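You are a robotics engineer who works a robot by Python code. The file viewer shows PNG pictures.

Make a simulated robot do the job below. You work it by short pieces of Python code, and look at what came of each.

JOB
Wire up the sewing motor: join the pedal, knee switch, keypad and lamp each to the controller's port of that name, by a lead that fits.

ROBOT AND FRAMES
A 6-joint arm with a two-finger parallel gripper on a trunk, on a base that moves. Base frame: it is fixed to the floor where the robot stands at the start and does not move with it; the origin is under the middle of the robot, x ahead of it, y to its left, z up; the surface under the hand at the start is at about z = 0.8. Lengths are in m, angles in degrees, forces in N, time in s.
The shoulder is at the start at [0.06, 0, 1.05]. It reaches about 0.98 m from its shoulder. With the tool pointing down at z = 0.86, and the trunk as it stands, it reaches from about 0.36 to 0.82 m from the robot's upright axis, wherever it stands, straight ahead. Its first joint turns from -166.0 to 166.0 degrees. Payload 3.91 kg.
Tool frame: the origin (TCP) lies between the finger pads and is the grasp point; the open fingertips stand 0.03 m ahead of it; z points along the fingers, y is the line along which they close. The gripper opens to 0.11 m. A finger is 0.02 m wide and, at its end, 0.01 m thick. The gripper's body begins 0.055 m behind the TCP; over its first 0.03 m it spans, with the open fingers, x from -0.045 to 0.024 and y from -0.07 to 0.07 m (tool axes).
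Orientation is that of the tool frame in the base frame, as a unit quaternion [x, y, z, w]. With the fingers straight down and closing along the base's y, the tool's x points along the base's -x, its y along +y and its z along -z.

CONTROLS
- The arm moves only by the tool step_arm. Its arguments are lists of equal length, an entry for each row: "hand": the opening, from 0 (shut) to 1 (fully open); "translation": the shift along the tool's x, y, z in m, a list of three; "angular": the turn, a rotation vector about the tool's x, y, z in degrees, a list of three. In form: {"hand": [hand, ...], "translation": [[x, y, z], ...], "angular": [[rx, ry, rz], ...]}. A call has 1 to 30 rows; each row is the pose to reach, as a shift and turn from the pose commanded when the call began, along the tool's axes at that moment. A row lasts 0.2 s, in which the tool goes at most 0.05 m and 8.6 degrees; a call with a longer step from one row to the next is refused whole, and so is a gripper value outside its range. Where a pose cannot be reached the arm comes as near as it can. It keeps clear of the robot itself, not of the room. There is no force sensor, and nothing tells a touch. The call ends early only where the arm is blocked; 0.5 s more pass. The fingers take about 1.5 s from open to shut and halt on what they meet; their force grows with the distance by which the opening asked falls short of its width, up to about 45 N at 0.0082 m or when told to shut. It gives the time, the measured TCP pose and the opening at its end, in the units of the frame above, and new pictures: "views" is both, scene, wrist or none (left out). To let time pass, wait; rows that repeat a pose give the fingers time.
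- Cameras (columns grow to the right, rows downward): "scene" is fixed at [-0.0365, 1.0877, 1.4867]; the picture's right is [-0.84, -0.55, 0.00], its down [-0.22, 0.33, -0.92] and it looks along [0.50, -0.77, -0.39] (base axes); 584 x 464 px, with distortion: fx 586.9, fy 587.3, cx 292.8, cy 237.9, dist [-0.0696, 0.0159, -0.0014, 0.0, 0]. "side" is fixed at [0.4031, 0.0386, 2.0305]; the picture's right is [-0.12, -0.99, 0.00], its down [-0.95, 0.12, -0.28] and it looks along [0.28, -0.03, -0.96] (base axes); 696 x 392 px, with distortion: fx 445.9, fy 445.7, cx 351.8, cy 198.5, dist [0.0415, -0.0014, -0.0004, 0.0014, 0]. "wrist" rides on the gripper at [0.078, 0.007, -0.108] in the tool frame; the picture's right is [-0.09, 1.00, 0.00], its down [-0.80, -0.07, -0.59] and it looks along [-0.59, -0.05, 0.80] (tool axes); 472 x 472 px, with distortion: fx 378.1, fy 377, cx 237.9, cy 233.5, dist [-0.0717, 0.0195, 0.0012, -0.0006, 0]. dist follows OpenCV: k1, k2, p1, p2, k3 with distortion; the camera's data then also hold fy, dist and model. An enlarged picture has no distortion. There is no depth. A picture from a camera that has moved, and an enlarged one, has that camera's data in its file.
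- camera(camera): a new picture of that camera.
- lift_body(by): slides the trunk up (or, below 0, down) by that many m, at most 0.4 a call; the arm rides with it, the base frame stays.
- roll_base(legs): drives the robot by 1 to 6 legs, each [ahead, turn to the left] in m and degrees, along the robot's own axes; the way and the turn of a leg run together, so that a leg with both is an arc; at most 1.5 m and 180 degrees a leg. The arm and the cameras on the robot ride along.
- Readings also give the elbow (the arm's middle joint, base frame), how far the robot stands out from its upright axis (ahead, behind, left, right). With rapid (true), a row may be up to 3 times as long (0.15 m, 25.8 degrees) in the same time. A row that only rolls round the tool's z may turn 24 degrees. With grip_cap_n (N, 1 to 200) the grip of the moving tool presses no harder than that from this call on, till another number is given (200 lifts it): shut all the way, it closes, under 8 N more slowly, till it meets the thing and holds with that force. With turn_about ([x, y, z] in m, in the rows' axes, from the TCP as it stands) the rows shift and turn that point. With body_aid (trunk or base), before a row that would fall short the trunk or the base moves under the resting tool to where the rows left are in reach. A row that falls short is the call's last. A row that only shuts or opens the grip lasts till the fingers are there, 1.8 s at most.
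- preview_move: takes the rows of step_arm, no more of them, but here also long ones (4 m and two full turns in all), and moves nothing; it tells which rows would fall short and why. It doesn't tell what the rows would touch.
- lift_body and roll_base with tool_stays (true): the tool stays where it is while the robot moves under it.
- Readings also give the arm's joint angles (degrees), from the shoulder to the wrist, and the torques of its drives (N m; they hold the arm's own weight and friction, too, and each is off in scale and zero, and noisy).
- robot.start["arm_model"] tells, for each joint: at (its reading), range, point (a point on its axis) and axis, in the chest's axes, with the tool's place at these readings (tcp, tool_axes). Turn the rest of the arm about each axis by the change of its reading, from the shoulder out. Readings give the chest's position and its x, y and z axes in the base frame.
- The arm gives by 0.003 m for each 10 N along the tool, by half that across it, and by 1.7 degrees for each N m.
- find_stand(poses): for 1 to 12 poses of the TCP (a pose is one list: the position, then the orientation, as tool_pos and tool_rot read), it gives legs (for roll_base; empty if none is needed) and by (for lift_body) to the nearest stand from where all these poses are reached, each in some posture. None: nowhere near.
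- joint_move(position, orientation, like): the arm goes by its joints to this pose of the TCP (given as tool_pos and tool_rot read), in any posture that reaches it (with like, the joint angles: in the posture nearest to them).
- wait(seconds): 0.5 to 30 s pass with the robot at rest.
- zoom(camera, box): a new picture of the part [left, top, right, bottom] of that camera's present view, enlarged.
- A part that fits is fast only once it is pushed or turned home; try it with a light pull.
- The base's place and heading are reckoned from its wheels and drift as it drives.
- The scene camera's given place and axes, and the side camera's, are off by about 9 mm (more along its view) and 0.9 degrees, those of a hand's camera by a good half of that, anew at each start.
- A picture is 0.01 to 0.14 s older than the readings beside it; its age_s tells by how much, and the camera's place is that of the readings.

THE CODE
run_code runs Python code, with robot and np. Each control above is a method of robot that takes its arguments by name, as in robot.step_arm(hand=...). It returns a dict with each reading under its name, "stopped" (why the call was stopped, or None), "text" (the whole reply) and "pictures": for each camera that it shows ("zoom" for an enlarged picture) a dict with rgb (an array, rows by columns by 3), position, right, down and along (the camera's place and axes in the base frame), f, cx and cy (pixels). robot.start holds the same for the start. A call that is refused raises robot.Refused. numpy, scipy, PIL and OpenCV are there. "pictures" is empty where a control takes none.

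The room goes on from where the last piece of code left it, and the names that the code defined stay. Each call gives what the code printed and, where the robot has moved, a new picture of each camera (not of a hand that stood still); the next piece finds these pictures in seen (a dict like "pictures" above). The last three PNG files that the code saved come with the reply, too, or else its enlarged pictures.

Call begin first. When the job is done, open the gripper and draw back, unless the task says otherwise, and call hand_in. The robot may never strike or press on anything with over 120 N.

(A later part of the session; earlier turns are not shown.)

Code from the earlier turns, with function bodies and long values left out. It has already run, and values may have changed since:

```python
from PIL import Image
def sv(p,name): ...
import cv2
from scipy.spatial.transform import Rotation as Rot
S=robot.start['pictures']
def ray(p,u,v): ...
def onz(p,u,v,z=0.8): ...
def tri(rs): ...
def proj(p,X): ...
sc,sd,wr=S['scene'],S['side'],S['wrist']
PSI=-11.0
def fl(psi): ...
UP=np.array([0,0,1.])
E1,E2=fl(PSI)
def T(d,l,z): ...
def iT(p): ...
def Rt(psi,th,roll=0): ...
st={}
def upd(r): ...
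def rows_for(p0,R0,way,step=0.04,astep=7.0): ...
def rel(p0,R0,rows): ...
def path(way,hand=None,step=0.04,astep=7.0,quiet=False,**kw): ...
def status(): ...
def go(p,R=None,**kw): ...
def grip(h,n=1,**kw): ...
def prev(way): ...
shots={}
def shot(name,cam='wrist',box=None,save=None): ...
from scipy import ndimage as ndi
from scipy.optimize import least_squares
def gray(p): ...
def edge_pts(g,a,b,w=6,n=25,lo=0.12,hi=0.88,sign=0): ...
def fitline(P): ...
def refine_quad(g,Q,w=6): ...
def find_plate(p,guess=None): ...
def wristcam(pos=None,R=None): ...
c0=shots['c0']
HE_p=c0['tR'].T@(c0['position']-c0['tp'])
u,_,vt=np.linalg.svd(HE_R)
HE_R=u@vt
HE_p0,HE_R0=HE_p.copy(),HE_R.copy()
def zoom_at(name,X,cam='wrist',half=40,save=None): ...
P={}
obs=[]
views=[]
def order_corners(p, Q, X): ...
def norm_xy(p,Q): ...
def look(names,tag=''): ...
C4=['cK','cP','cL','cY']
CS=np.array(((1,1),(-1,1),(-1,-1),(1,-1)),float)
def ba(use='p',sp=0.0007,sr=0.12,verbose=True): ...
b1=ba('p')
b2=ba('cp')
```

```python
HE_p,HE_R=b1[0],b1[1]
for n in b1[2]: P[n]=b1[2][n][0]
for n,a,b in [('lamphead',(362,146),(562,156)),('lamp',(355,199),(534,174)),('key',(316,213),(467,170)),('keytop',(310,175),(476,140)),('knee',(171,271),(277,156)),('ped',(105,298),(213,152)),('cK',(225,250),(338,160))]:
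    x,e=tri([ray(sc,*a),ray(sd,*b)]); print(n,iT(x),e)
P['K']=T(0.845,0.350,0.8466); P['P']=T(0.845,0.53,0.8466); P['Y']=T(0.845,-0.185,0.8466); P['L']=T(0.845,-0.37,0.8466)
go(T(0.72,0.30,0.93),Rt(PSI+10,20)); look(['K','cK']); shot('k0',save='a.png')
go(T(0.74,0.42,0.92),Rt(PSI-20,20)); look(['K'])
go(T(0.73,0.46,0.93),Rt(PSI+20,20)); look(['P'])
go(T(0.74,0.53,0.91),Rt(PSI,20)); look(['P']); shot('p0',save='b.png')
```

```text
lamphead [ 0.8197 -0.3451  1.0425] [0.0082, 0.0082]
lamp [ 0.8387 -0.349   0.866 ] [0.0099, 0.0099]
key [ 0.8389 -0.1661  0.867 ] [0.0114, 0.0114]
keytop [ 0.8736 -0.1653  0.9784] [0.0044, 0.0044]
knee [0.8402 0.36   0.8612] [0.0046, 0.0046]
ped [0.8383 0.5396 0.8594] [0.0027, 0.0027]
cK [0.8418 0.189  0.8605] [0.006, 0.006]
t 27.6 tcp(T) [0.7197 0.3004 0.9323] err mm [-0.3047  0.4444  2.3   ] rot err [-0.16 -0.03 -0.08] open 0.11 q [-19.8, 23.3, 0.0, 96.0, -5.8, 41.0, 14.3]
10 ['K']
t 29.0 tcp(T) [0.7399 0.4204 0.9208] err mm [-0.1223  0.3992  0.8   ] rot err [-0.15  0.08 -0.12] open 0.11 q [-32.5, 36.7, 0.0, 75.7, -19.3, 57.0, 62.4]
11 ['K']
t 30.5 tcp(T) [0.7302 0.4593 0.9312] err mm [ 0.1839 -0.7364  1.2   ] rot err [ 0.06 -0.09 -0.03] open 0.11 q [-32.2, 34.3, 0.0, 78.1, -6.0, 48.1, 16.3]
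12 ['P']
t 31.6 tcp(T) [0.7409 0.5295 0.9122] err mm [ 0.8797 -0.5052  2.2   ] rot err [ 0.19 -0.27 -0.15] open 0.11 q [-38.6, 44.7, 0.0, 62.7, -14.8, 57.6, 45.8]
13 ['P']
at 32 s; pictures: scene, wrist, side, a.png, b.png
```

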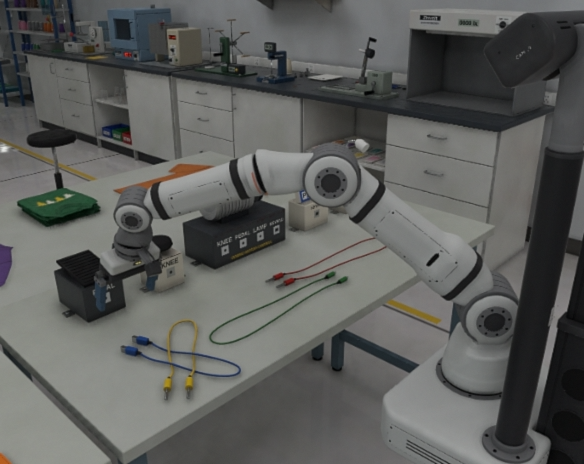

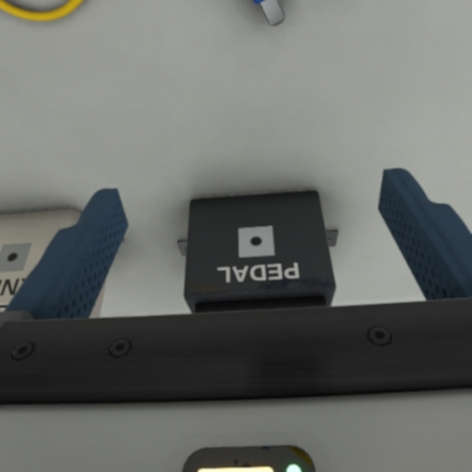

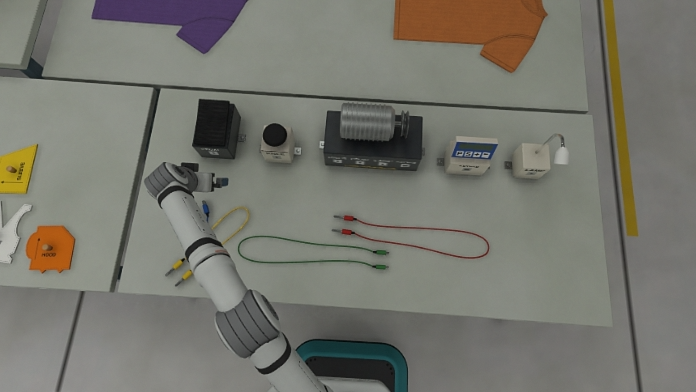

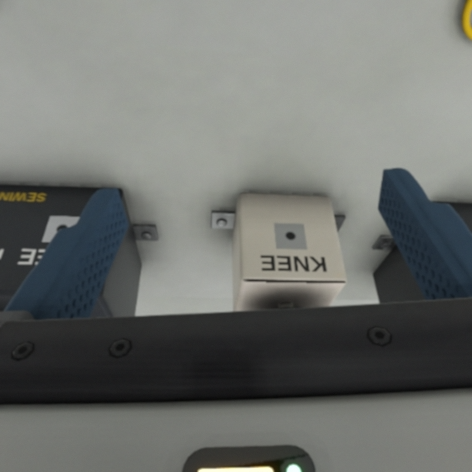

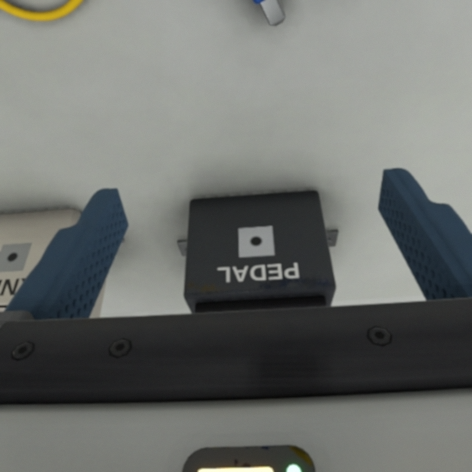

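```python
go(T(0.64,0.55,0.93),Rt(PSI+15,10))
go(T(0.665,0.555,0.875),Rt(PSI+15,15))
shot('b0',save='a.png')
zoom_at('b0a',T(0.675,0.57,0.808),half=50,save='b.png')
zoom_at('b0b',T(0.69,0.533,0.808),half=50,save='c.png')
```

```text
t 32.7 tcp(T) [0.6411 0.5492 0.932 ] err mm [ 1.0833 -0.7849  2.    ] rot err [ 0.01 -0.1  -0.09] open 0.11 q [-43.0, 36.8, 0.0, 72.1, -5.5, 62.3, 31.2]
t 33.6 tcp(T) [0.6651 0.5561 0.8772] err mm [0.1061 1.1258 2.2   ] rot err [ 0.18  0.17 -0.16] open 0.11 q [-42.6, 40.6, 0.0, 74.8, -8.8, 51.7, 33.3]
at 34 s; pictures: scene, wrist, side, a.png, b.png, c.png
```

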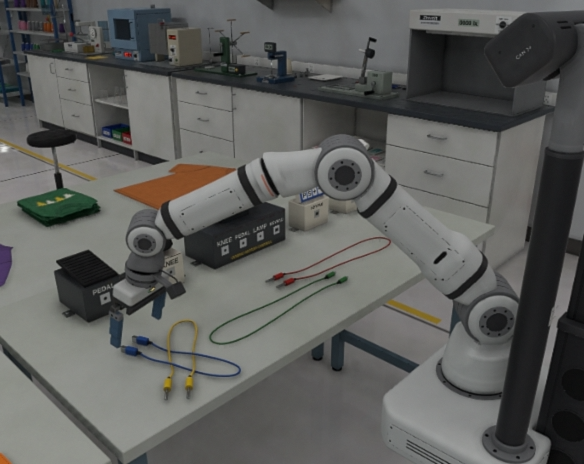

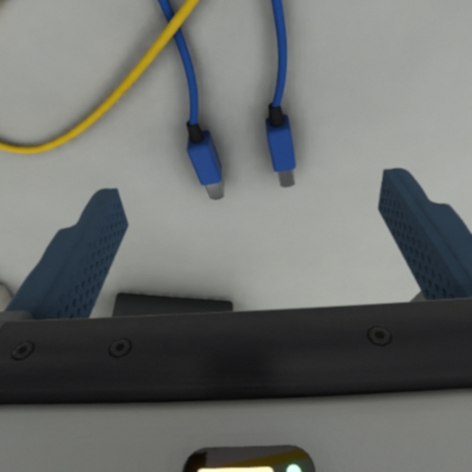

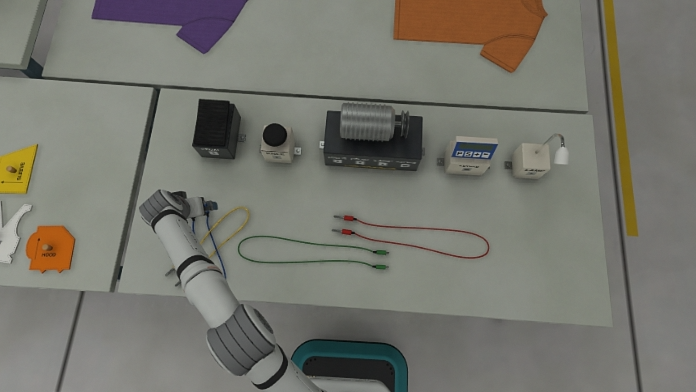

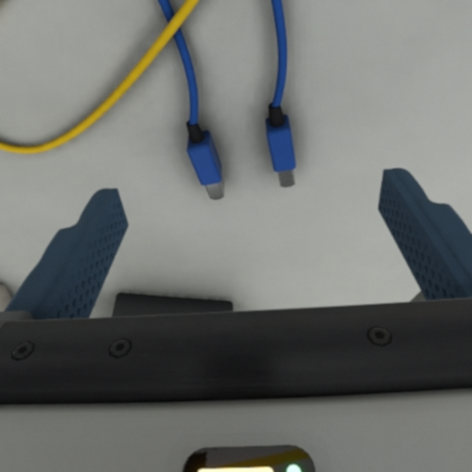

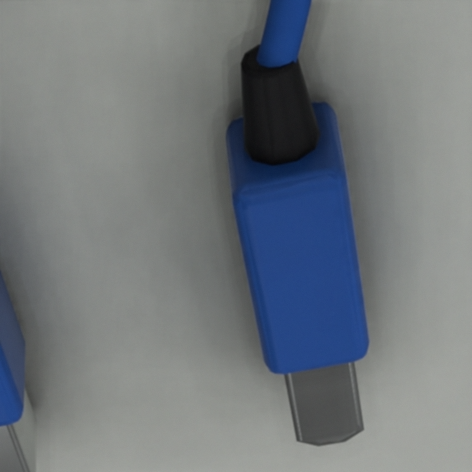

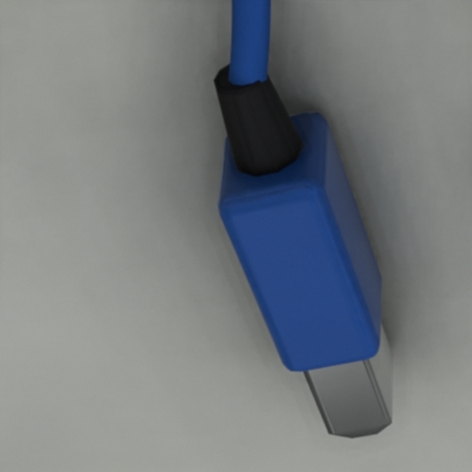

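```python
go(T(0.665,0.555,0.92),Rt(PSI+15,15))
go(T(0.68,0.53,0.92),Rt(PSI+115,15))
go(T(0.68,0.53,0.865),Rt(PSI+115,30))
shot('b1',save='a.png')
zoom_at('b1a',T(0.672,0.57,0.808),half=60,save='b.png')
zoom_at('b1b',T(0.686,0.533,0.808),half=70,save='c.png')
```

```text
t 34.4 tcp(T) [0.6648 0.5554 0.922 ] err mm [-0.153   0.3624  2.    ] rot err [ 0.18  0.17 -0.16] open 0.11 q [-42.5, 38.4, 0.0, 71.4, -8.2, 57.1, 32.2]
t 37.8 tcp(T) [0.6797 0.5294 0.9228] err mm [-0.3295 -0.5859  2.8   ] rot err [ 0.01 -0.27 -0.11] open 0.11 q [-33.8, 43.6, 0.0, 62.1, 15.4, 72.2, -84.8]
t 38.9 tcp(T) [0.6793 0.5308 0.8663] err mm [-0.6948  0.7693  1.3   ] rot err [-0.09 -0.09  0.11] open 0.11 q [-29.6, 46.1, 0.0, 69.6, 33.1, 65.2, -99.1]
at 39 s; pictures: scene, wrist, side, a.png, b.png, c.png
```

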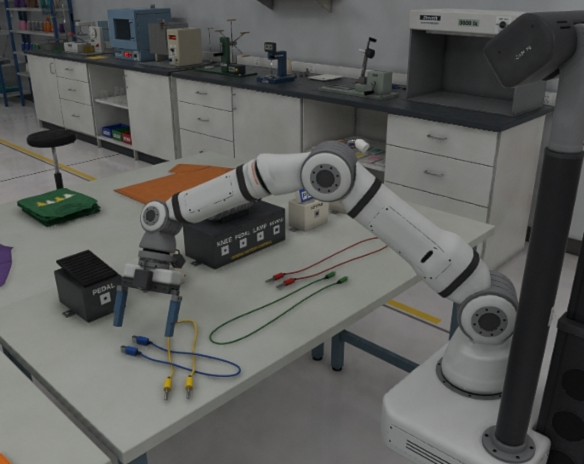

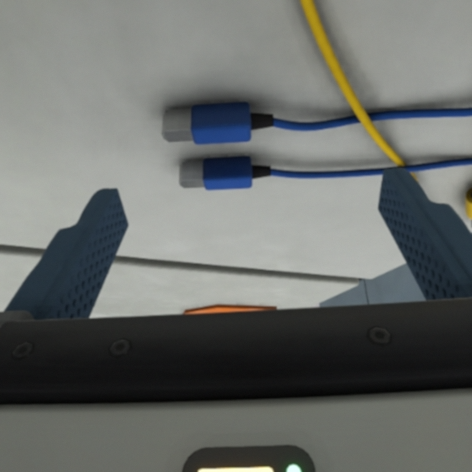

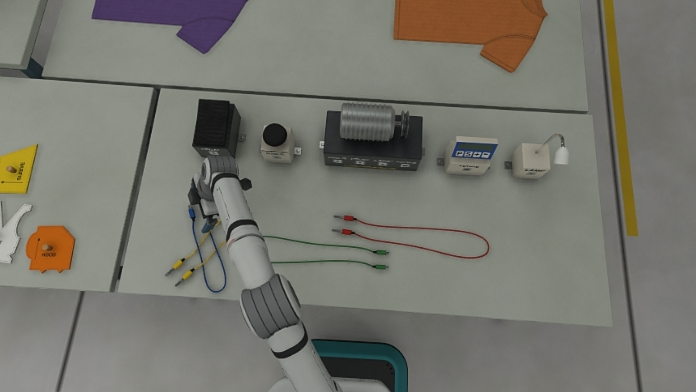

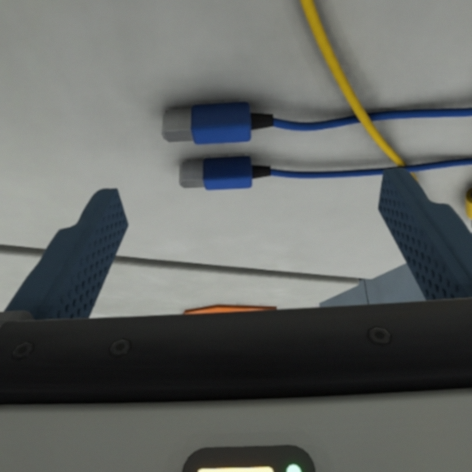

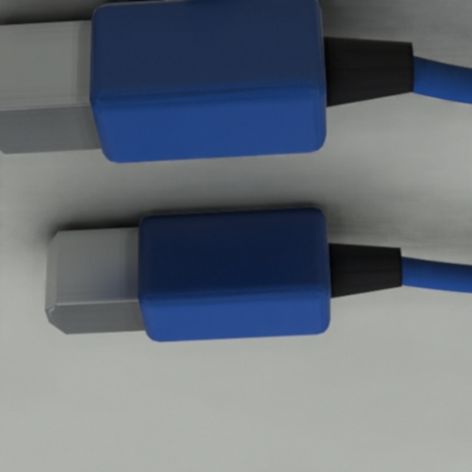

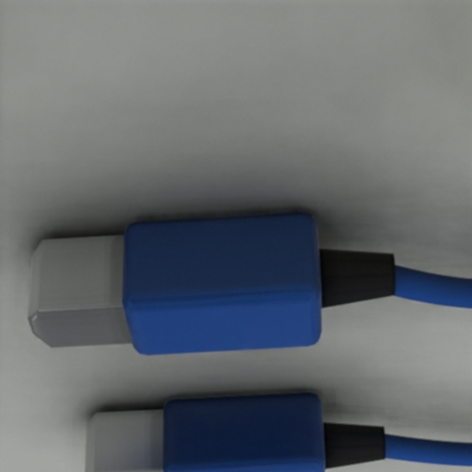

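```python
go(T(0.66,0.53,0.93),Rt(PSI+115,20))
go(T(0.56,0.54,0.93),Rt(PSI+130,5))
shot('y0',save='a.png')
shot('y0z',box=[100,0,400,300],save='b.png')
shot('s',cam='scene',box=[140,330,220,400],save='c.png')
```

```text
t 39.7 tcp(T) [0.6604 0.532  0.931 ] err mm [0.4255 1.9893 1.    ] rot err [-0.22 -0.12  0.09] open 0.11 q [-33.4, 40.3, 0.0, 67.5, 20.8, 70.1, -87.6]
t 40.9 tcp(T) [0.5605 0.5387 0.9314] err mm [ 0.5002 -1.2532  1.4   ] rot err [ 0.35 -0.29  0.1 ] open 0.11 q [-44.3, 31.3, 0.0, 81.4, 5.5, 66.6, -87.1]
at 41 s; pictures: scene, wrist, side, a.png, b.png, c.png
```

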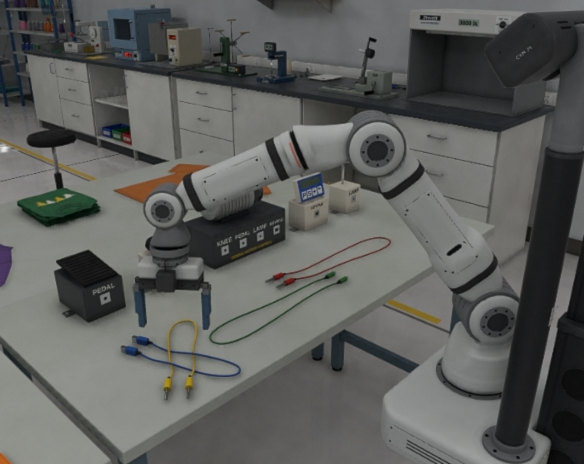

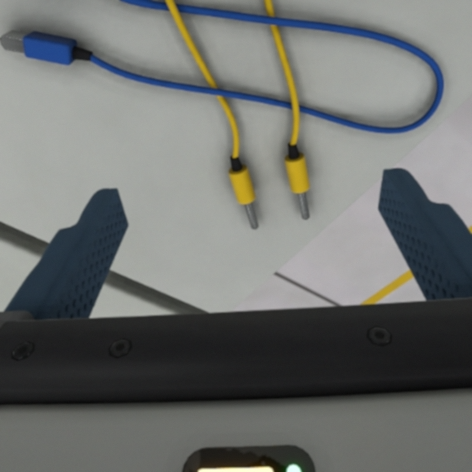

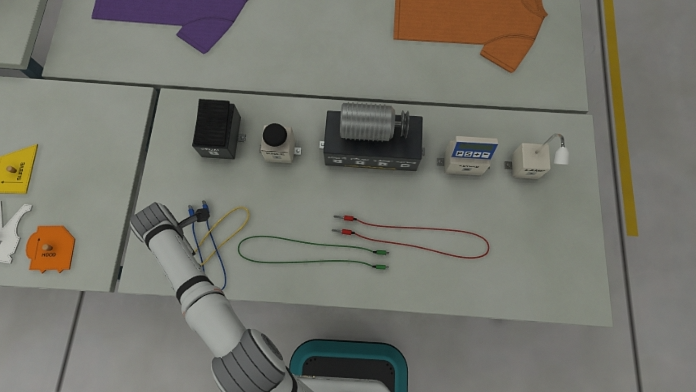

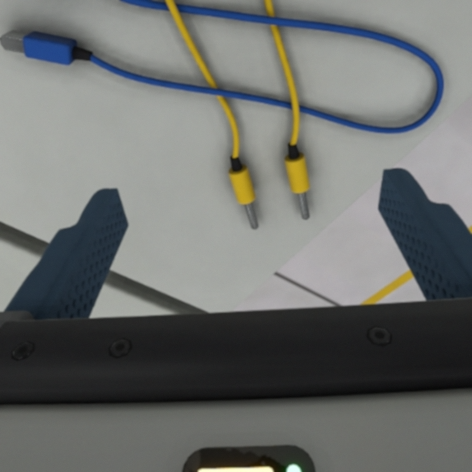

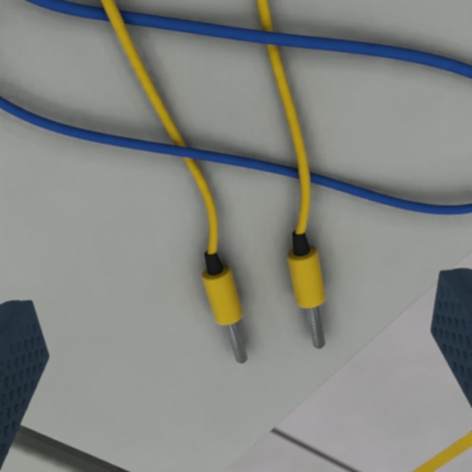

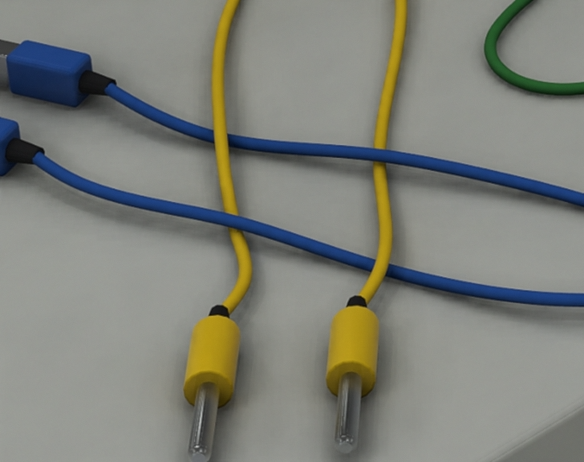

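```python
shot('fL',box=[70,170,150,250],save='a.png'); shot('fR',box=[355,150,435,230],save='b.png')
path([(T(0.58,0.45,0.98),Rt(PSI+60,15)),(T(0.64,0.1,0.98),Rt(PSI,20)),(T(0.71,-0.12,0.93),Rt(PSI-15,25))]); look(['Y','cY'])
go(T(0.74,-0.185,0.91),Rt(PSI,25)); look(['Y']); zoom_at('Yz',P['Y'],save='c.png')
go(T(0.70,-0.27,0.92),Rt(PSI+25,25)); look(['Y'])
go(T(0.69,-0.30,0.92),Rt(PSI-20,30)); look(['L'])
go(T(0.71,-0.37,0.90),Rt(PSI,32)); look(['L'])
```

```text
t 46.5 tcp(T) [ 0.7102 -0.1211  0.9308] err mm [ 0.1585 -1.1207  0.8   ] rot err [ 0.19 -0.18 -0.11] open 0.11 q [23.7, 21.6, 0.0, 100.0, 6.3, 33.8, -12.1]
14 ['Y']
t 47.5 tcp(T) [ 0.7409 -0.1845  0.9112] err mm [0.9201 0.4841 1.2   ] rot err [-0.11 -0.16  0.29] open 0.11 q [30.5, 31.0, 0.0, 88.2, 19.0, 40.4, -42.3]
15 ['Y']
t 48.7 tcp(T) [ 0.6995 -0.269   0.9216] err mm [-0.5257  1.0241  1.6   ] rot err [-0.21 -0.16  0.3 ] open 0.11 q [41.7, 36.6, 0.0, 76.9, 26.9, 58.7, -78.8]
16 ['Y']
t 50.6 tcp(T) [ 0.691  -0.3014  0.9206] err mm [ 1.0032 -1.3877  0.6   ] rot err [ 0.13 -0.1  -0.05] open 0.11 q [40.4, 30.4, 0.0, 88.9, 17.9, 33.5, -32.2]
17 ['L']
t 51.7 tcp(T) [ 0.7095 -0.3703  0.9016] err mm [-0.5031 -0.3255  1.6   ] rot err [ 0.22 -0.09  0.2 ] open 0.11 q [47.2, 42.7, 0.0, 70.9, 31.6, 47.8, -64.2]
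18 ['L']
at 52 s; pictures: scene, wrist, side, a.png, b.png, c.png
```

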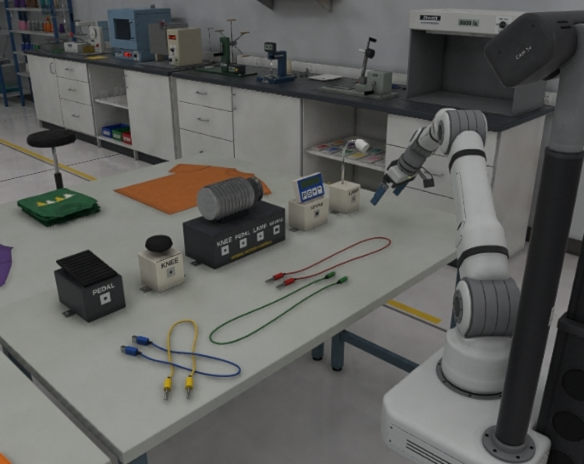

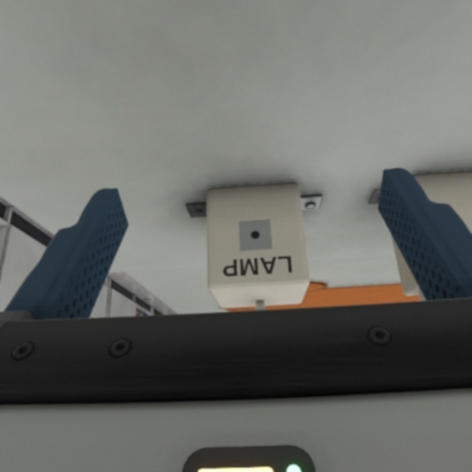

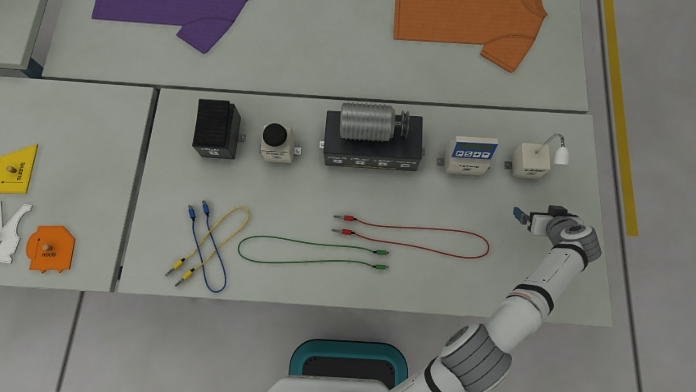

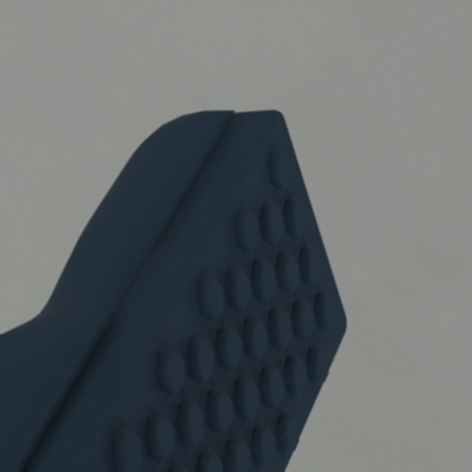

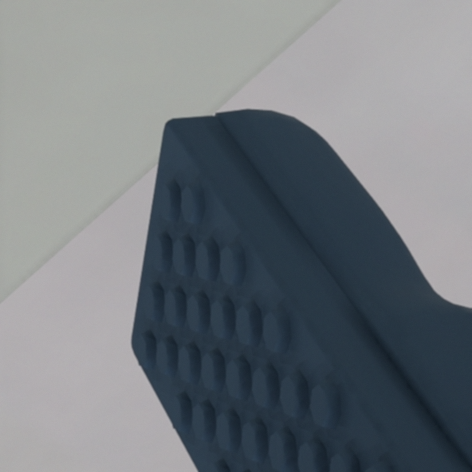

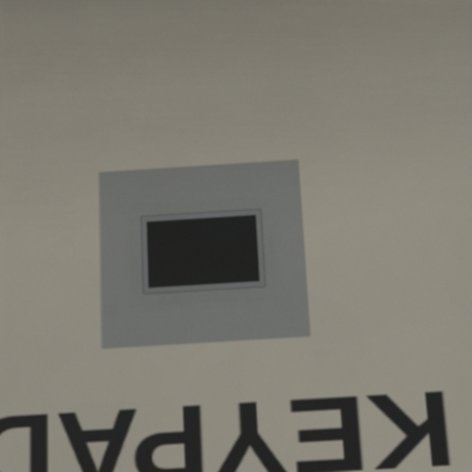

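```python
b1=ba('p')
HE_p,HE_R=b1[0],b1[1]
for n in b1[2]: P[n]=b1[2][n][0]
YAW={n:PSI+np.degrees(b1[2][n][1]) for n in b1[2]}
def tray(p,u,v):
    d=HE_R@np.array([(u-p['cx'])/p['f'],(v-p['cy'])/p['f'],1.]); return HE_p,d/np.linalg.norm(d)
for a,b in [((282,109),(165,120)),((349,325),(129,346))]:
    o,d1=tray(shots['fL'],*a); o,d2=tray(shots['fR'],*b)
    x,e=tri([(o+[0,0.055,0],d1),(o-[0,0.055,0],d2)]); print('tip corner',x*1000,e)
# hole sizes
for nm in P:
    pass
print(HE_p)
```

```text
p cost 113.0392220711612 pix rms 0.220712245145672 HE d [ 0.6861 -3.4326 -3.2579] [ 0.9533 -0.6508 -0.2518] sd [1.4277 1.1711 2.0708] [0.0446 0.1736 0.1149] size 0.023943564872713204 spacing 0.06336861947678604
cK [0.8455 0.1745 0.8473] -11.03
cP [0.8454 0.1111 0.8473] -11.03
cL [0.8454 0.0477 0.8473] -11.03
cY [ 0.8453 -0.0156  0.8473] -11.03
K [0.8456 0.3493 0.8477] -10.98
L [ 0.8454 -0.3707  0.8472] -11.12
P [0.8458 0.5293 0.8478] -11.12
Y [ 0.8453 -0.19    0.8482] -11.16
dv rms [0.4734 0.4951 0.6507] [0.0827 0.0895 0.096 ]
tip corner [ 7.6868  0.3761 27.6155] [0.0001, 0.0001]
tip corner [-11.4189   0.3014  27.7604] [0.0, 0.0]
[ 0.0793  0.0045 -0.1112]
at 52 s; pictures: none, as the robot has not moved
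```

```python
import inspect
HE_p0=np.array([0.0815,0.0042,-0.1100])
src='''
def ba2(use='p',sp=0.0007,sr=0.12):
    other=['K','L','P','Y']; nv=len(views)
    x0=np.r_[np.zeros(6),iT((P['cP']+P['cL'])/2),0,0.063,0.024,[iT(P[n])[1] for n in other],np.zeros(6*nv)]
    def unpack(x):
        hp=HE_p0+x[:3]; hR=HE_R0@Rot.from_rotvec(x[3:6]).as_matrix()
        f,l=fl(PSI+np.degrees(x[9])); D={}
        for n,k in zip(C4,(1.5,0.5,-0.5,-1.5)): D[n]=T(*x[6:9])+k*x[10]*l
        for i,n in enumerate(other): D[n]=T(*x[6:9])+(x[12+i]-x[7])*l
        return hp,hR,D,x[11],x[16:].reshape(nv,6),l
    def res(x):
        hp,hR,D,s,dv,l=unpack(x); out=[]
        Rs=[Rot.from_rotvec(dv[i,3:]).as_matrix()@views[i]['R' if use=='p' else 'cR'] for i in range(nv)]
        for vi,nm,Q,c in obs:
            R=Rs[vi]; pos=views[vi][use]+dv[vi,:3]+R@hp; M=R@hR
            cc=(D[nm]+s/2*(CS[:,:1]*l+CS[:,1:]*UP)-pos)@M
            out.append(((cc[:,:2]/cc[:,2:]-Q)*2200/0.3).ravel())
        out.append((dv[:,:3]/sp).ravel()); out.append((dv[:,3:]/np.radians(sr)).ravel())
        out.append(x[:3]/0.0004); out.append(x[3:6]/np.radians(1.0)); out.append([(x[11]-0.024)/0.00003])
        return np.concatenate(out)
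    s=least_squares(res,x0,x_scale=1e-3,loss='soft_l1',f_scale=3)
    hp,hR,D,sz,dv,l=unpack(s.x)
    print('cost',s.cost,hp,np.degrees(s.x[3:6]),sz,s.x[10],PSI+np.degrees(s.x[9]))
    for n in D: print(n,iT(D[n]))
    print('dv rms',1000*dv[:,:3].std(0),np.degrees(dv[:,3:].std(0)))
    return hp,hR,D,sz,dv
'''
exec(src)
b=ba2(); HE_p,HE_R=b[0],b[1]; P.update(b[2])
print('vs commanded:')
for i,v in enumerate(views):
    R=Rot.from_rotvec(b[4][i,3:]).as_matrix()@v['R']
    print(i,(1000*iT(v['p']+b[4][i,:3]-v['cp'])).round(1),iT(np.degrees(Rot.from_matrix(R@v['cR'].T).as_rotvec())).round(2))
go(T(0.62,-0.35,1.0),Rt(PSI,20))
sobs={}
for cam in ('scene','side'):
  for nm in P:
    p=zoom_at('tmp',P[nm],cam=cam,half=49 if cam=='scene' else 58)
    sobs[cam,nm]=p
im=[]
for nm in P:
    p=sobs['scene',nm]; a=np.array(p['rgb']).copy(); u,v=proj(p,P[nm])[0]; cv2.drawMarker(a,(int(u),int(v)),(255,0,0),0,12,1); im.append(a[131:331,192:392])
Image.fromarray(np.vstack([np.hstack(im[:4]),np.hstack(im[4:])])).save('a.png')
im=[]
for nm in P:
    p=sobs['side',nm]; a=np.array(p['rgb']).copy(); u,v=proj(p,P[nm])[0]; cv2.drawMarker(a,(int(u),int(v)),(255,0,0),0,12,1); im.append(a[96:296,248:448])
Image.fromarray(np.vstack([np.hstack(im[:4]),np.hstack(im[4:])])).save('b.png'); print(list(P))
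```

```text
cost 115.6923283132723 [ 0.0812  0.0042 -0.11  ] [ 0.9516 -0.6084 -0.2814] 0.02401090101280187 0.06355124526457999 -10.997203719546546
cK [0.8449 0.1747 0.8453]
cP [0.8449 0.1111 0.8453]
cL [0.8449 0.0476 0.8453]
cY [ 0.8449 -0.016   0.8453]
K [0.8449 0.3493 0.8453]
L [ 0.8449 -0.3707  0.8453]
P [0.8449 0.5291 0.8453]
Y [ 0.8449 -0.1901  0.8453]
dv rms [0.5054 0.5333 0.7165] [0.0839 0.0854 0.0949]
vs commanded:
0 [-0.5 -0.5  0.8] [ 0.24 -0.3  -0.05]
1 [ 0.3 -1.3  0.6] [-0.44  0.06  0.14]
2 [-0.6 -1.7  1.4] [ 0.06  0.13 -0.15]
3 [ 0.3 -0.8  2. ] [ 0.    0.06 -0.04]
4 [ 0.3 -0.2  2.4] [0.07 0.09 0.09]
5 [ 1.2 -0.7  2.4] [0.01 0.19 0.11]
6 [ 0.4 -0.2  2. ] [ 0.13  0.06 -0.12]
7 [ 0.4 -0.7  1.2] [-0.29 -0.1  -0.09]
8 [ 1.3 -0.8  0.2] [0.1  0.32 0.03]
9 [ 0.4 -1.1  0.8] [0.05 0.23 0.08]
10 [-0.3  0.7  2.5] [ 0.04 -0.12 -0.15]
11 [-0.3  0.2  0.4] [-0.23 -0.   -0.1 ]
12 [ 0.5 -0.3  1.1] [ 0.11 -0.19 -0.01]
13 [ 0.1 -1.   1.8] [ 0.18 -0.25 -0.13]
14 [ 0.2 -0.7 -0.4] [ 0.28 -0.06  0.02]
15 [0.2 0.2 0.7] [-0.05 -0.09  0.28]
16 [0.1 0.9 1.5] [-0.09 -0.21  0.24]
17 [ 0.7 -0.9  1.3] [ 0.1  -0.12 -0.02]
18 [-0.6 -0.9  1.6] [ 0.21 -0.06  0.19]
t 52.9 tcp(T) [ 0.6199 -0.349   1.0007] err mm [-0.1124  0.9674  0.7   ] rot err [ 0.09  0.08 -0.06] open 0.11 q [49.3, 30.5, 0.0, 73.4, 16.6, 63.6, -54.4]
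['cL', 'cP', 'cK', 'cY', 'K', 'P', 'Y', 'L']
at 53 s; pictures: scene, wrist, side, a.png, b.png
```

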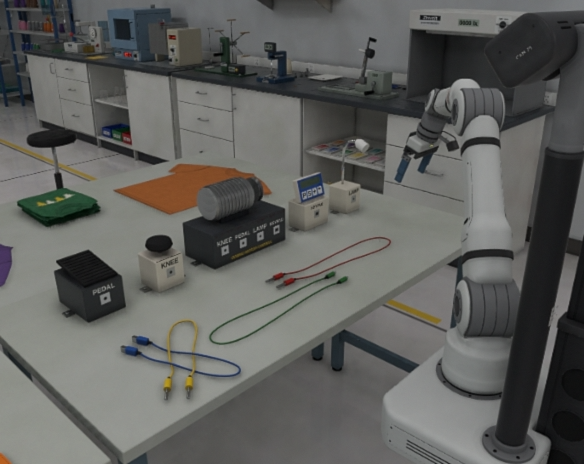

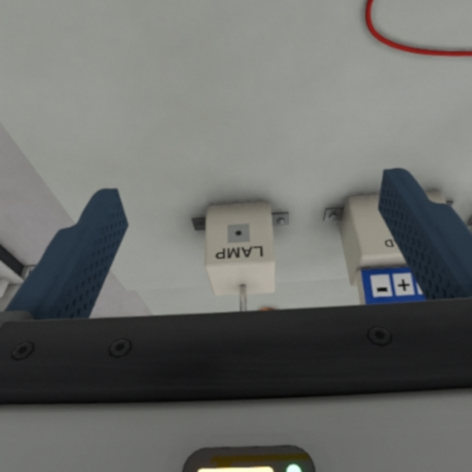

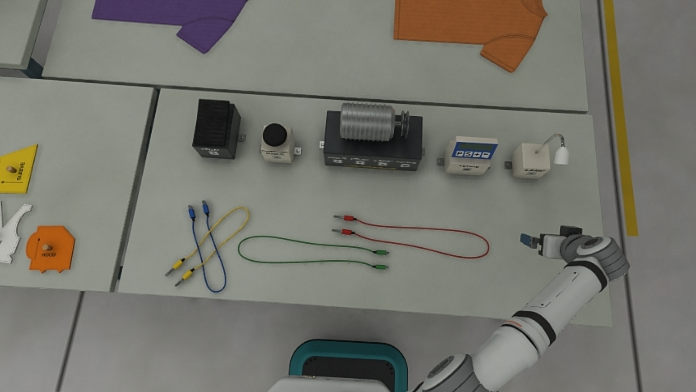

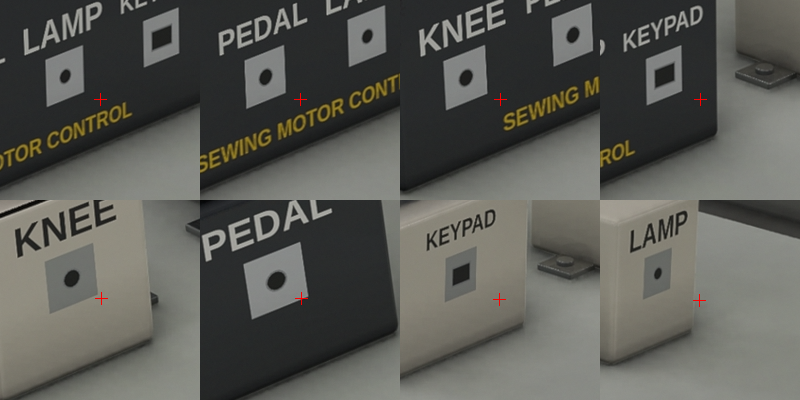

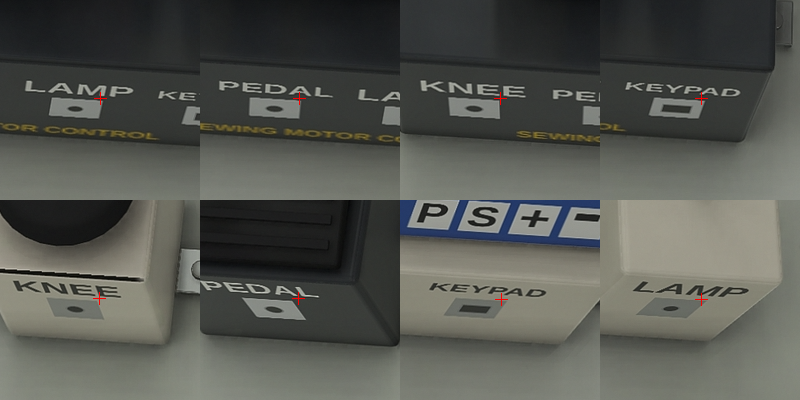

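```python
CAM={k:dict(position=np.array(S[k]['position']),M=np.stack([S[k]['right'],S[k]['down'],S[k]['along']],1)) for k in ('scene','side')}
for k in CAM:
    u,_,vt=np.linalg.svd(CAM[k]['M']); CAM[k]['M']=u@vt
CAM0={k:dict(v) for k,v in CAM.items()}
def fix(p,pose=None):
    q=dict(p)
    if p['cam']=='wrist':
        tp,tR=(p['tp'],p['tR']) if pose is None else pose
        q['position']=tp+tR@HE_p; M=tR@HE_R
    else: q['position']=CAM[p['cam']]['position']; M=CAM[p['cam']]['M']
    q['right'],q['down'],q['along']=M[:,0],M[:,1],M[:,2]
    return q
def score(p,col):
    a=ndi.gaussian_filter(np.asarray(p['rgb'],float),(0.7,0.7,0)); R,G,B=a[...,0],a[...,1],a[...,2]; s=a.sum(2)+30
    return {'blue':(B-0.5*(R+G))/s/0.16,'yellow':(0.5*(R+G)-B)/s/0.2,'red':(R-0.5*(G+B))/s/0.24,'green':(G-0.5*(R+B))/s/0.13}[col]
def seg(p,col,uv,thr=0.9,op=2):
    m=score(p,col)>thr
    if op: m=ndi.binary_opening(m,iterations=op)
    lab,n=ndi.label(m)
    dt,idx=ndi.distance_transform_edt(lab==0,return_indices=True)
    u=int(np.clip(uv[0],0,m.shape[1]-1));v=int(np.clip(uv[1],0,m.shape[0]-1))
    return lab==lab[idx[0][v,u],idx[1][v,u]]
ANG=np.radians(np.arange(0,360,6)); U=np.stack([np.cos(ANG),np.sin(ANG)],1)
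def supp(m):
    yy,xx=np.nonzero(m&~ndi.binary_erosion(m)); return (np.c_[xx,yy]@U.T).max(0)+0.5
ta=np.radians(np.arange(0,360,7.5))
def cyl(r,x0,x1,r1=None):
    r1=r if r1 is None else r1
    return np.r_[np.c_[np.full(len(ta),x0),r*np.cos(ta),r*np.sin(ta)],np.c_[np.full(len(ta),x1),r1*np.cos(ta),r1*np.sin(ta)]]
sph=np.array([[np.cos(e)*np.cos(a),np.cos(e)*np.sin(a),np.sin(e)] for e in np.radians([-90,-60,-30,0,30,60,90]) for a in np.radians(np.arange(0,360,30))])
def rbox(x0,x1,w,h,r=0.0012):
    c=np.array([[x,y,z] for x in (x0+r,x1-r) for y in (-w/2+r,w/2-r) for z in (-h/2+r,h/2-r)])
    return (c[:,None]+r*sph[None]).reshape(-1,3)
def pR(yaw,pitch=0,roll=0): return Rot.from_euler('ZYX',[yaw,-pitch,roll],degrees=True).as_matrix()
def pj(p,X):
    X=np.atleast_2d(X)-p['position']; z=X@p['along']
    if p.get('dist') is not None: return proj(p,X+p['position'])
    return np.c_[X@p['right']/z*p['f']+p['cx'],X@p['down']/z*p['f']+p['cy']]
def hullimg(p,Xs,name=None,img=None):
    a=np.array(p['rgb']).astype(np.uint8).copy() if img is None else img
    for X in Xs:
        h=cv2.convexHull((pj(p,X)*16).astype(np.int32)); cv2.polylines(a,[h],True,(255,0,255),1,cv2.LINE_AA,4)
    if name: Image.fromarray(a).save(name)
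    return a
# blue B, two views
pa,pb=fix(shots['b0b']),fix(shots['b1b'])
ha,hb=supp(seg(pa,'blue',(300,280))),supp(seg(pb,'blue',(220,290)))
def mB(x): return T(*x[:3])+rbox(-x[6]/2,x[6]/2,x[7],x[8],abs(x[9]))@pR(PSI+x[3],x[4],x[5]).T
def rs(x): return np.r_[(pj(pa,mB(x))@U.T).max(0)-ha,(pj(pb,mB(x))@U.T).max(0)-hb,x[4]/0.5,x[5]/0.5]
s=least_squares(rs,[0.686,0.533,0.8075,25,0,0,0.024,0.011,0.015,0.0012],x_scale=[1e-3]*3+[1]*3+[1e-3]*4,loss='soft_l1'); print(s.x,np.abs(s.fun).mean())
xB=s.x
Image.fromarray(np.hstack([hullimg(pa,[mB(s.x)]),hullimg(pb,[mB(s.x)])])).save('a.png')
pa,pb=fix(shots['b0a']),fix(shots['b1a'])
ha,hb=supp(seg(pa,'blue',(300,280))),supp(seg(pb,'blue',(220,290)))
s=least_squares(rs,[0.672,0.57,0.8075,20,0,0,0.024,0.011,0.015,0.0012],x_scale=[1e-3]*3+[1]*3+[1e-3]*4,loss='soft_l1'); print(s.x,np.abs(s.fun).mean())
xA=s.x
Image.fromarray(np.hstack([hullimg(pa,[mB(s.x)]),hullimg(pb,[mB(s.x)])])).save('b.png')
```

```text
[ 0.6871  0.539   0.8083 22.8755  0.0152 -0.6043  0.025   0.0112  0.0143  0.0014] 2.4160139204998443
[ 0.6717  0.5755  0.8084 22.5707  0.4281  0.0081  0.0251  0.0114  0.0147  0.0017] 1.4683259985112536
at 53 s; pictures: a.png, b.png
```

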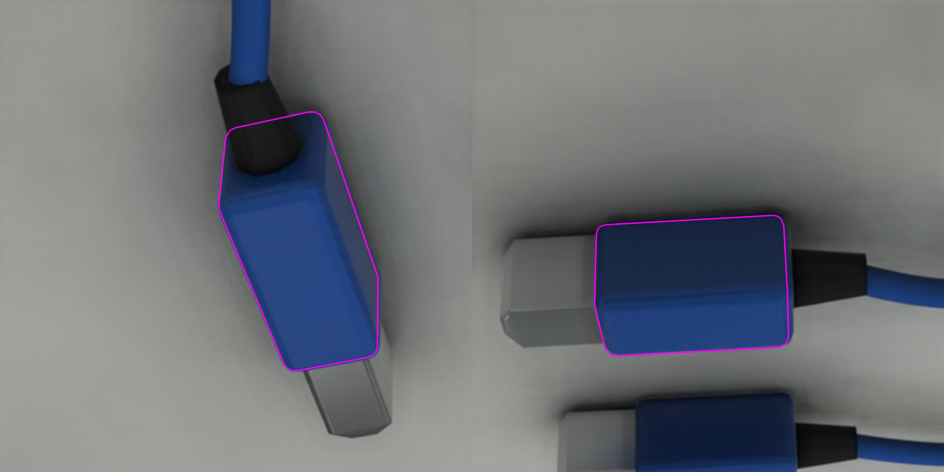

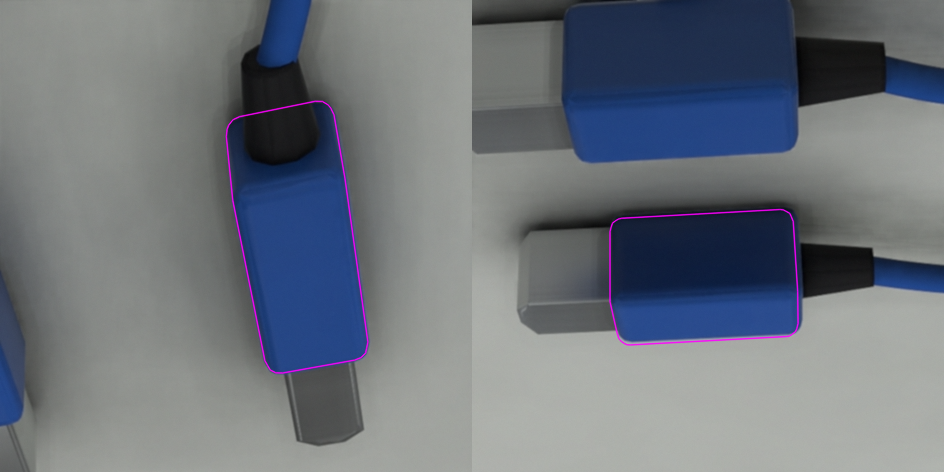

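```python
def blob_c(p,uv,w=14):
    g=gray(p); u,v=int(round(uv[0])),int(round(uv[1]))
    for it in range(3):
        sub=ndi.gaussian_filter(g,0.6)[v-w:v+w+1,u-w:u+w+1]
        lo=sub[w-3:w+4,w-3:w+4].min(); hi=np.percentile(sub,75)
        lab,n=ndi.label(sub<(lo+hi)/2)
        k=np.unravel_index(sub[w-3:w+4,w-3:w+4].argmin(),(7,7)); m=lab==lab[k[0]+w-3,k[1]+w-3]
        c=np.array(ndi.center_of_mass(m))[::-1]+[u-w,v-w]; u,v=int(round(c[0])),int(round(c[1]))
    return c
gs={'scene':[(65,76),(65,77),(65,77),(65,74),(72,78),(76,80),(61,75),(58,73)],'side':[(74,108),(74,108),(74,108),(76,109),(75,109),(74,109),(76,109),(74,108)]}
off={'scene':(192,131),'side':(248,96)}
holes={}
for cam in gs:
    for nm,g_ in zip(P,gs[cam]):
        holes[cam,nm]=blob_c(sobs[cam,nm],np.array(g_)+off[cam],14)
DIM={'blue':dict(L=0.025,W=0.011,H=0.015)}
for cam in gs:
    p=zoom_at('bl_'+cam,T(0.68,0.557,0.808),cam=cam,half=49 if cam=='scene' else 58)
    bod=[T(*x[:3])+rbox(-0.0125,0.0125,0.0112,0.0146,0.0015)@pR(PSI+x[3]).T for x in (xA,xB)]
    shift=holes[cam,'P']-pj(fix(sobs[cam,'P']),P['P'])[0]
    hs=[supp(seg(p,'blue',pj(p,b_).mean(0)+shift,op=4)) for b_ in bod]
    def setc(x): CAM[cam]=dict(position=CAM0[cam]['position']+x[:3],M=Rot.from_rotvec(x[3:]).as_matrix()@CAM0[cam]['M'])
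    def rs(x):
        setc(x); o=[(pj(fix(sobs[cam,nm]),P[nm]-0.0003*E1)[0]-holes[cam,nm])/0.4 for nm in P]
        o+=[((pj(fix(p),b_)@U.T).max(0)-h)/4 for b_,h in zip(bod,hs)]
        return np.concatenate(o+[x[:3]/0.012,x[3:]/np.radians(0.9)])
    s=least_squares(rs,np.zeros(6),x_scale=1e-2,loss='soft_l1'); setc(s.x)
    print(cam,s.x[:3],np.degrees(s.x[3:]),(s.fun[:16]*0.4).round(2))
    hullimg(fix(p),bod,'a.png' if cam=='scene' else 'b.png')
S2={k:fix(dict(S[k],cam=k)) for k in ('scene','side')}
def zoom_at(name,X,cam='wrist',half=40,save=None):
    c=wristcam() if cam=='wrist' else S2[cam]
    u,v=proj(c,X)[0]
    H,W=S[cam]['rgb'].shape[:2]
    hv=half*H/W
    u=np.clip(u,half,W-half); v=np.clip(v,hv,H-hv)
    return fix(shot(name,cam,[u-half,v-hv,u+half,v+hv],save))
for n,a,b in [('y1',(168,383),(178,264)),('y2',(190,382),(186,275)),('r1',(279,276),(349,218)),('r2',(289,281),(347,232)),('g1',(330,275),(381,252)),('g2',(342,280),(380,267)),('lamphead',(362,146),(562,156))]:
    x,e=tri([ray(S2['scene'],*a),ray(S2['side'],*b)]); print(n,iT(x),e)
for q in [(118,292),(611,326),(160,88),(592,113)]: print(q,iT(onz(S2['side'],*q)))
```

```text
scene [-0.0087  0.0094  0.0022] [ 0.4516 -0.1003 -0.729 ] [-0.25  0.03  0.42 -0.31  1.35 -0.31 -0.52  0.24 -0.06  0.1  -0.01  0.04 -0.76  0.18  0.55 -0.08]
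side [ 0.0039 -0.0053  0.0053] [-0.292   0.1141 -0.1244] [-0.6  -0.26  0.2  -0.3   1.19 -0.01 -1.64 -0.19  0.12 -0.59  0.44 -0.74 -1.62  0.13  0.4   0.47]
y1 [0.5288 0.5875 0.8105] [0.0002, 0.0002]
y2 [0.4999 0.5593 0.8128] [0.0011, 0.0011]
r1 [0.6897 0.1315 0.807 ] [0.0005, 0.0005]
r2 [0.6497 0.135  0.8081] [0.0005, 0.0005]
g1 [0.5999 0.0366 0.8054] [0.0, 0.0]
g2 [0.5588 0.0377 0.8059] [0.0006, 0.0006]
lamphead [ 0.825  -0.3744  1.0236] [0.0024, 0.0024]
(118, 292) [0.4457 0.7368 0.8   ]
(611, 326) [ 0.4489 -0.5748  0.8   ]
(160, 88) [1.0617 0.7398 0.8   ]
(592, 113) [ 1.0682 -0.5762  0.8   ]
at 53 s; pictures: a.png, b.png
```

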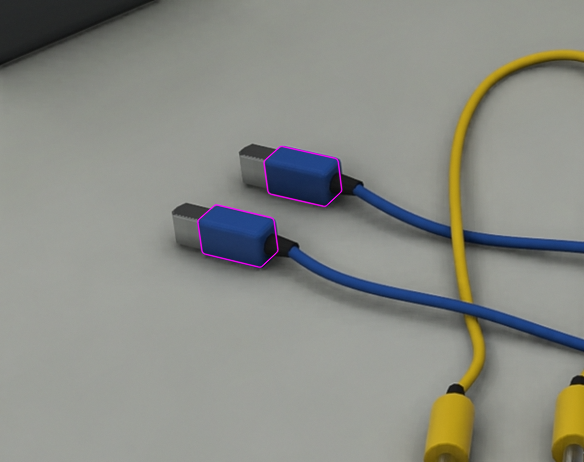

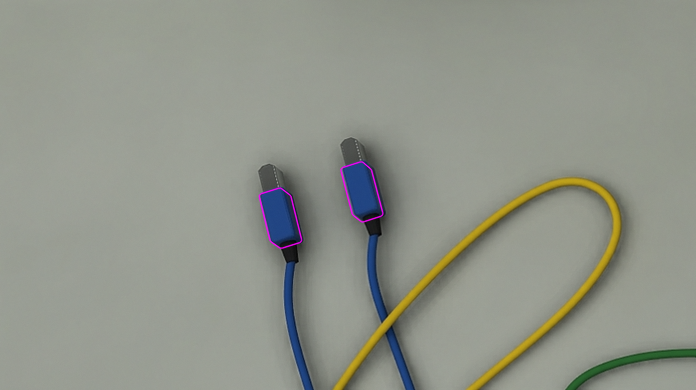

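```python
def ortho(d0,d1,l0,l1,name='o.png',z=0.803,W=900,grid=0.05,cam='side'):
    cs=np.array([T(d,l,z) for d in (d0,d1) for l in (l0,l1)]); uv=proj(S2[cam],cs)
    H0,W0=S[cam]['rgb'].shape[:2]
    a=np.clip(uv.min(0)-3,0,[W0,H0]); b_=np.clip(uv.max(0)+3,0,[W0,H0])
    p=fix(shot('ortho',cam,[a[0],a[1],b_[0],b_[1]]))
    s=W/(l1-l0); H=int((d1-d0)*s)
    ll,dd=np.meshgrid(l1-np.arange(W)/s,d1-np.arange(H)/s)
    X=dd[...,None]*E1+ll[...,None]*E2+z*UP
    m=pj(p,X.reshape(-1,3)).reshape(H,W,2).astype(np.float32)
    im=cv2.remap(np.array(p['rgb']).astype(np.uint8),m[...,0],m[...,1],cv2.INTER_CUBIC)
    ov=im.copy()
    for d in np.arange(np.ceil(d0/grid)*grid,d1,grid):
        y=int((d1-d)*s); cv2.line(ov,(0,y),(W,y),(255,255,255),1); cv2.putText(im,'%.2f'%d,(2,y-2),0,0.4,(0,0,0),1); cv2.putText(ov,'%.2f'%d,(2,y-2),0,0.4,(0,0,0),1)
    for l in np.arange(np.ceil(l0/grid)*grid,l1,grid):
        x=int((l1-l)*s); cv2.line(ov,(x,0),(x,H),(255,255,255),1); cv2.putText(im,'%.2f'%l,(x+2,H-4),0,0.4,(0,0,0),1); cv2.putText(ov,'%.2f'%l,(x+2,H-4),0,0.4,(0,0,0),1)
    im=(0.75*im+0.25*ov).astype(np.uint8)
    Image.fromarray(im).save(name)
ortho(0.42,0.80,0.30,0.72,'a.png',W=760)
ortho(0.42,0.92,-0.45,0.72,'b.png',W=1170,grid=0.1)
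pz=fix(shots['y0z'])
for nm,uv,g0 in (('y1',(222,295),(0.5288,0.5875)),('y2',(306,278),(0.4999,0.5593))):
    pa=pz; ha=supp(seg(pa,'yellow',uv,op=3))
    X=T(*g0,0.808)
    pb=zoom_at('t',X,'scene',49); hb=supp(seg(pb,'yellow',pj(pb,X)[0],op=3))
    pc=zoom_at('t',X,'side',58); hc=supp(seg(pc,'yellow',pj(pc,X)[0],op=3))
    def mY(x): return T(*x[:3])+cyl(x[6],-x[5]/2,x[5]/2)@pR(PSI+x[3],x[4]).T
    s=least_squares(lambda x:np.concatenate([(pj(p,mY(x))@U.T).max(0)-h for p,h in ((pa,ha),(pb,hb),(pc,hc))]),[*g0,0.808,140,0,0.024,0.007],x_scale=[1e-3]*3+[1,1,1e-3,1e-3],loss='soft_l1'); print(nm,s.x,np.abs(s.fun).mean())
hullimg(pa,[mY(s.x),T(*s.x[:3])+cyl(0.003175,0.012,0.034)@pR(PSI+s.x[3],s.x[4]).T],'c.png');
```

```text
y1 [  0.5283   0.5889   0.807  139.0279  -3.5668   0.0251   0.0066] 0.7067641738027172
y2 [  0.5027   0.5586   0.8069 139.8268  -2.5374   0.0252   0.0066] 0.750063890030778
at 53 s; pictures: a.png, b.png, c.png
```

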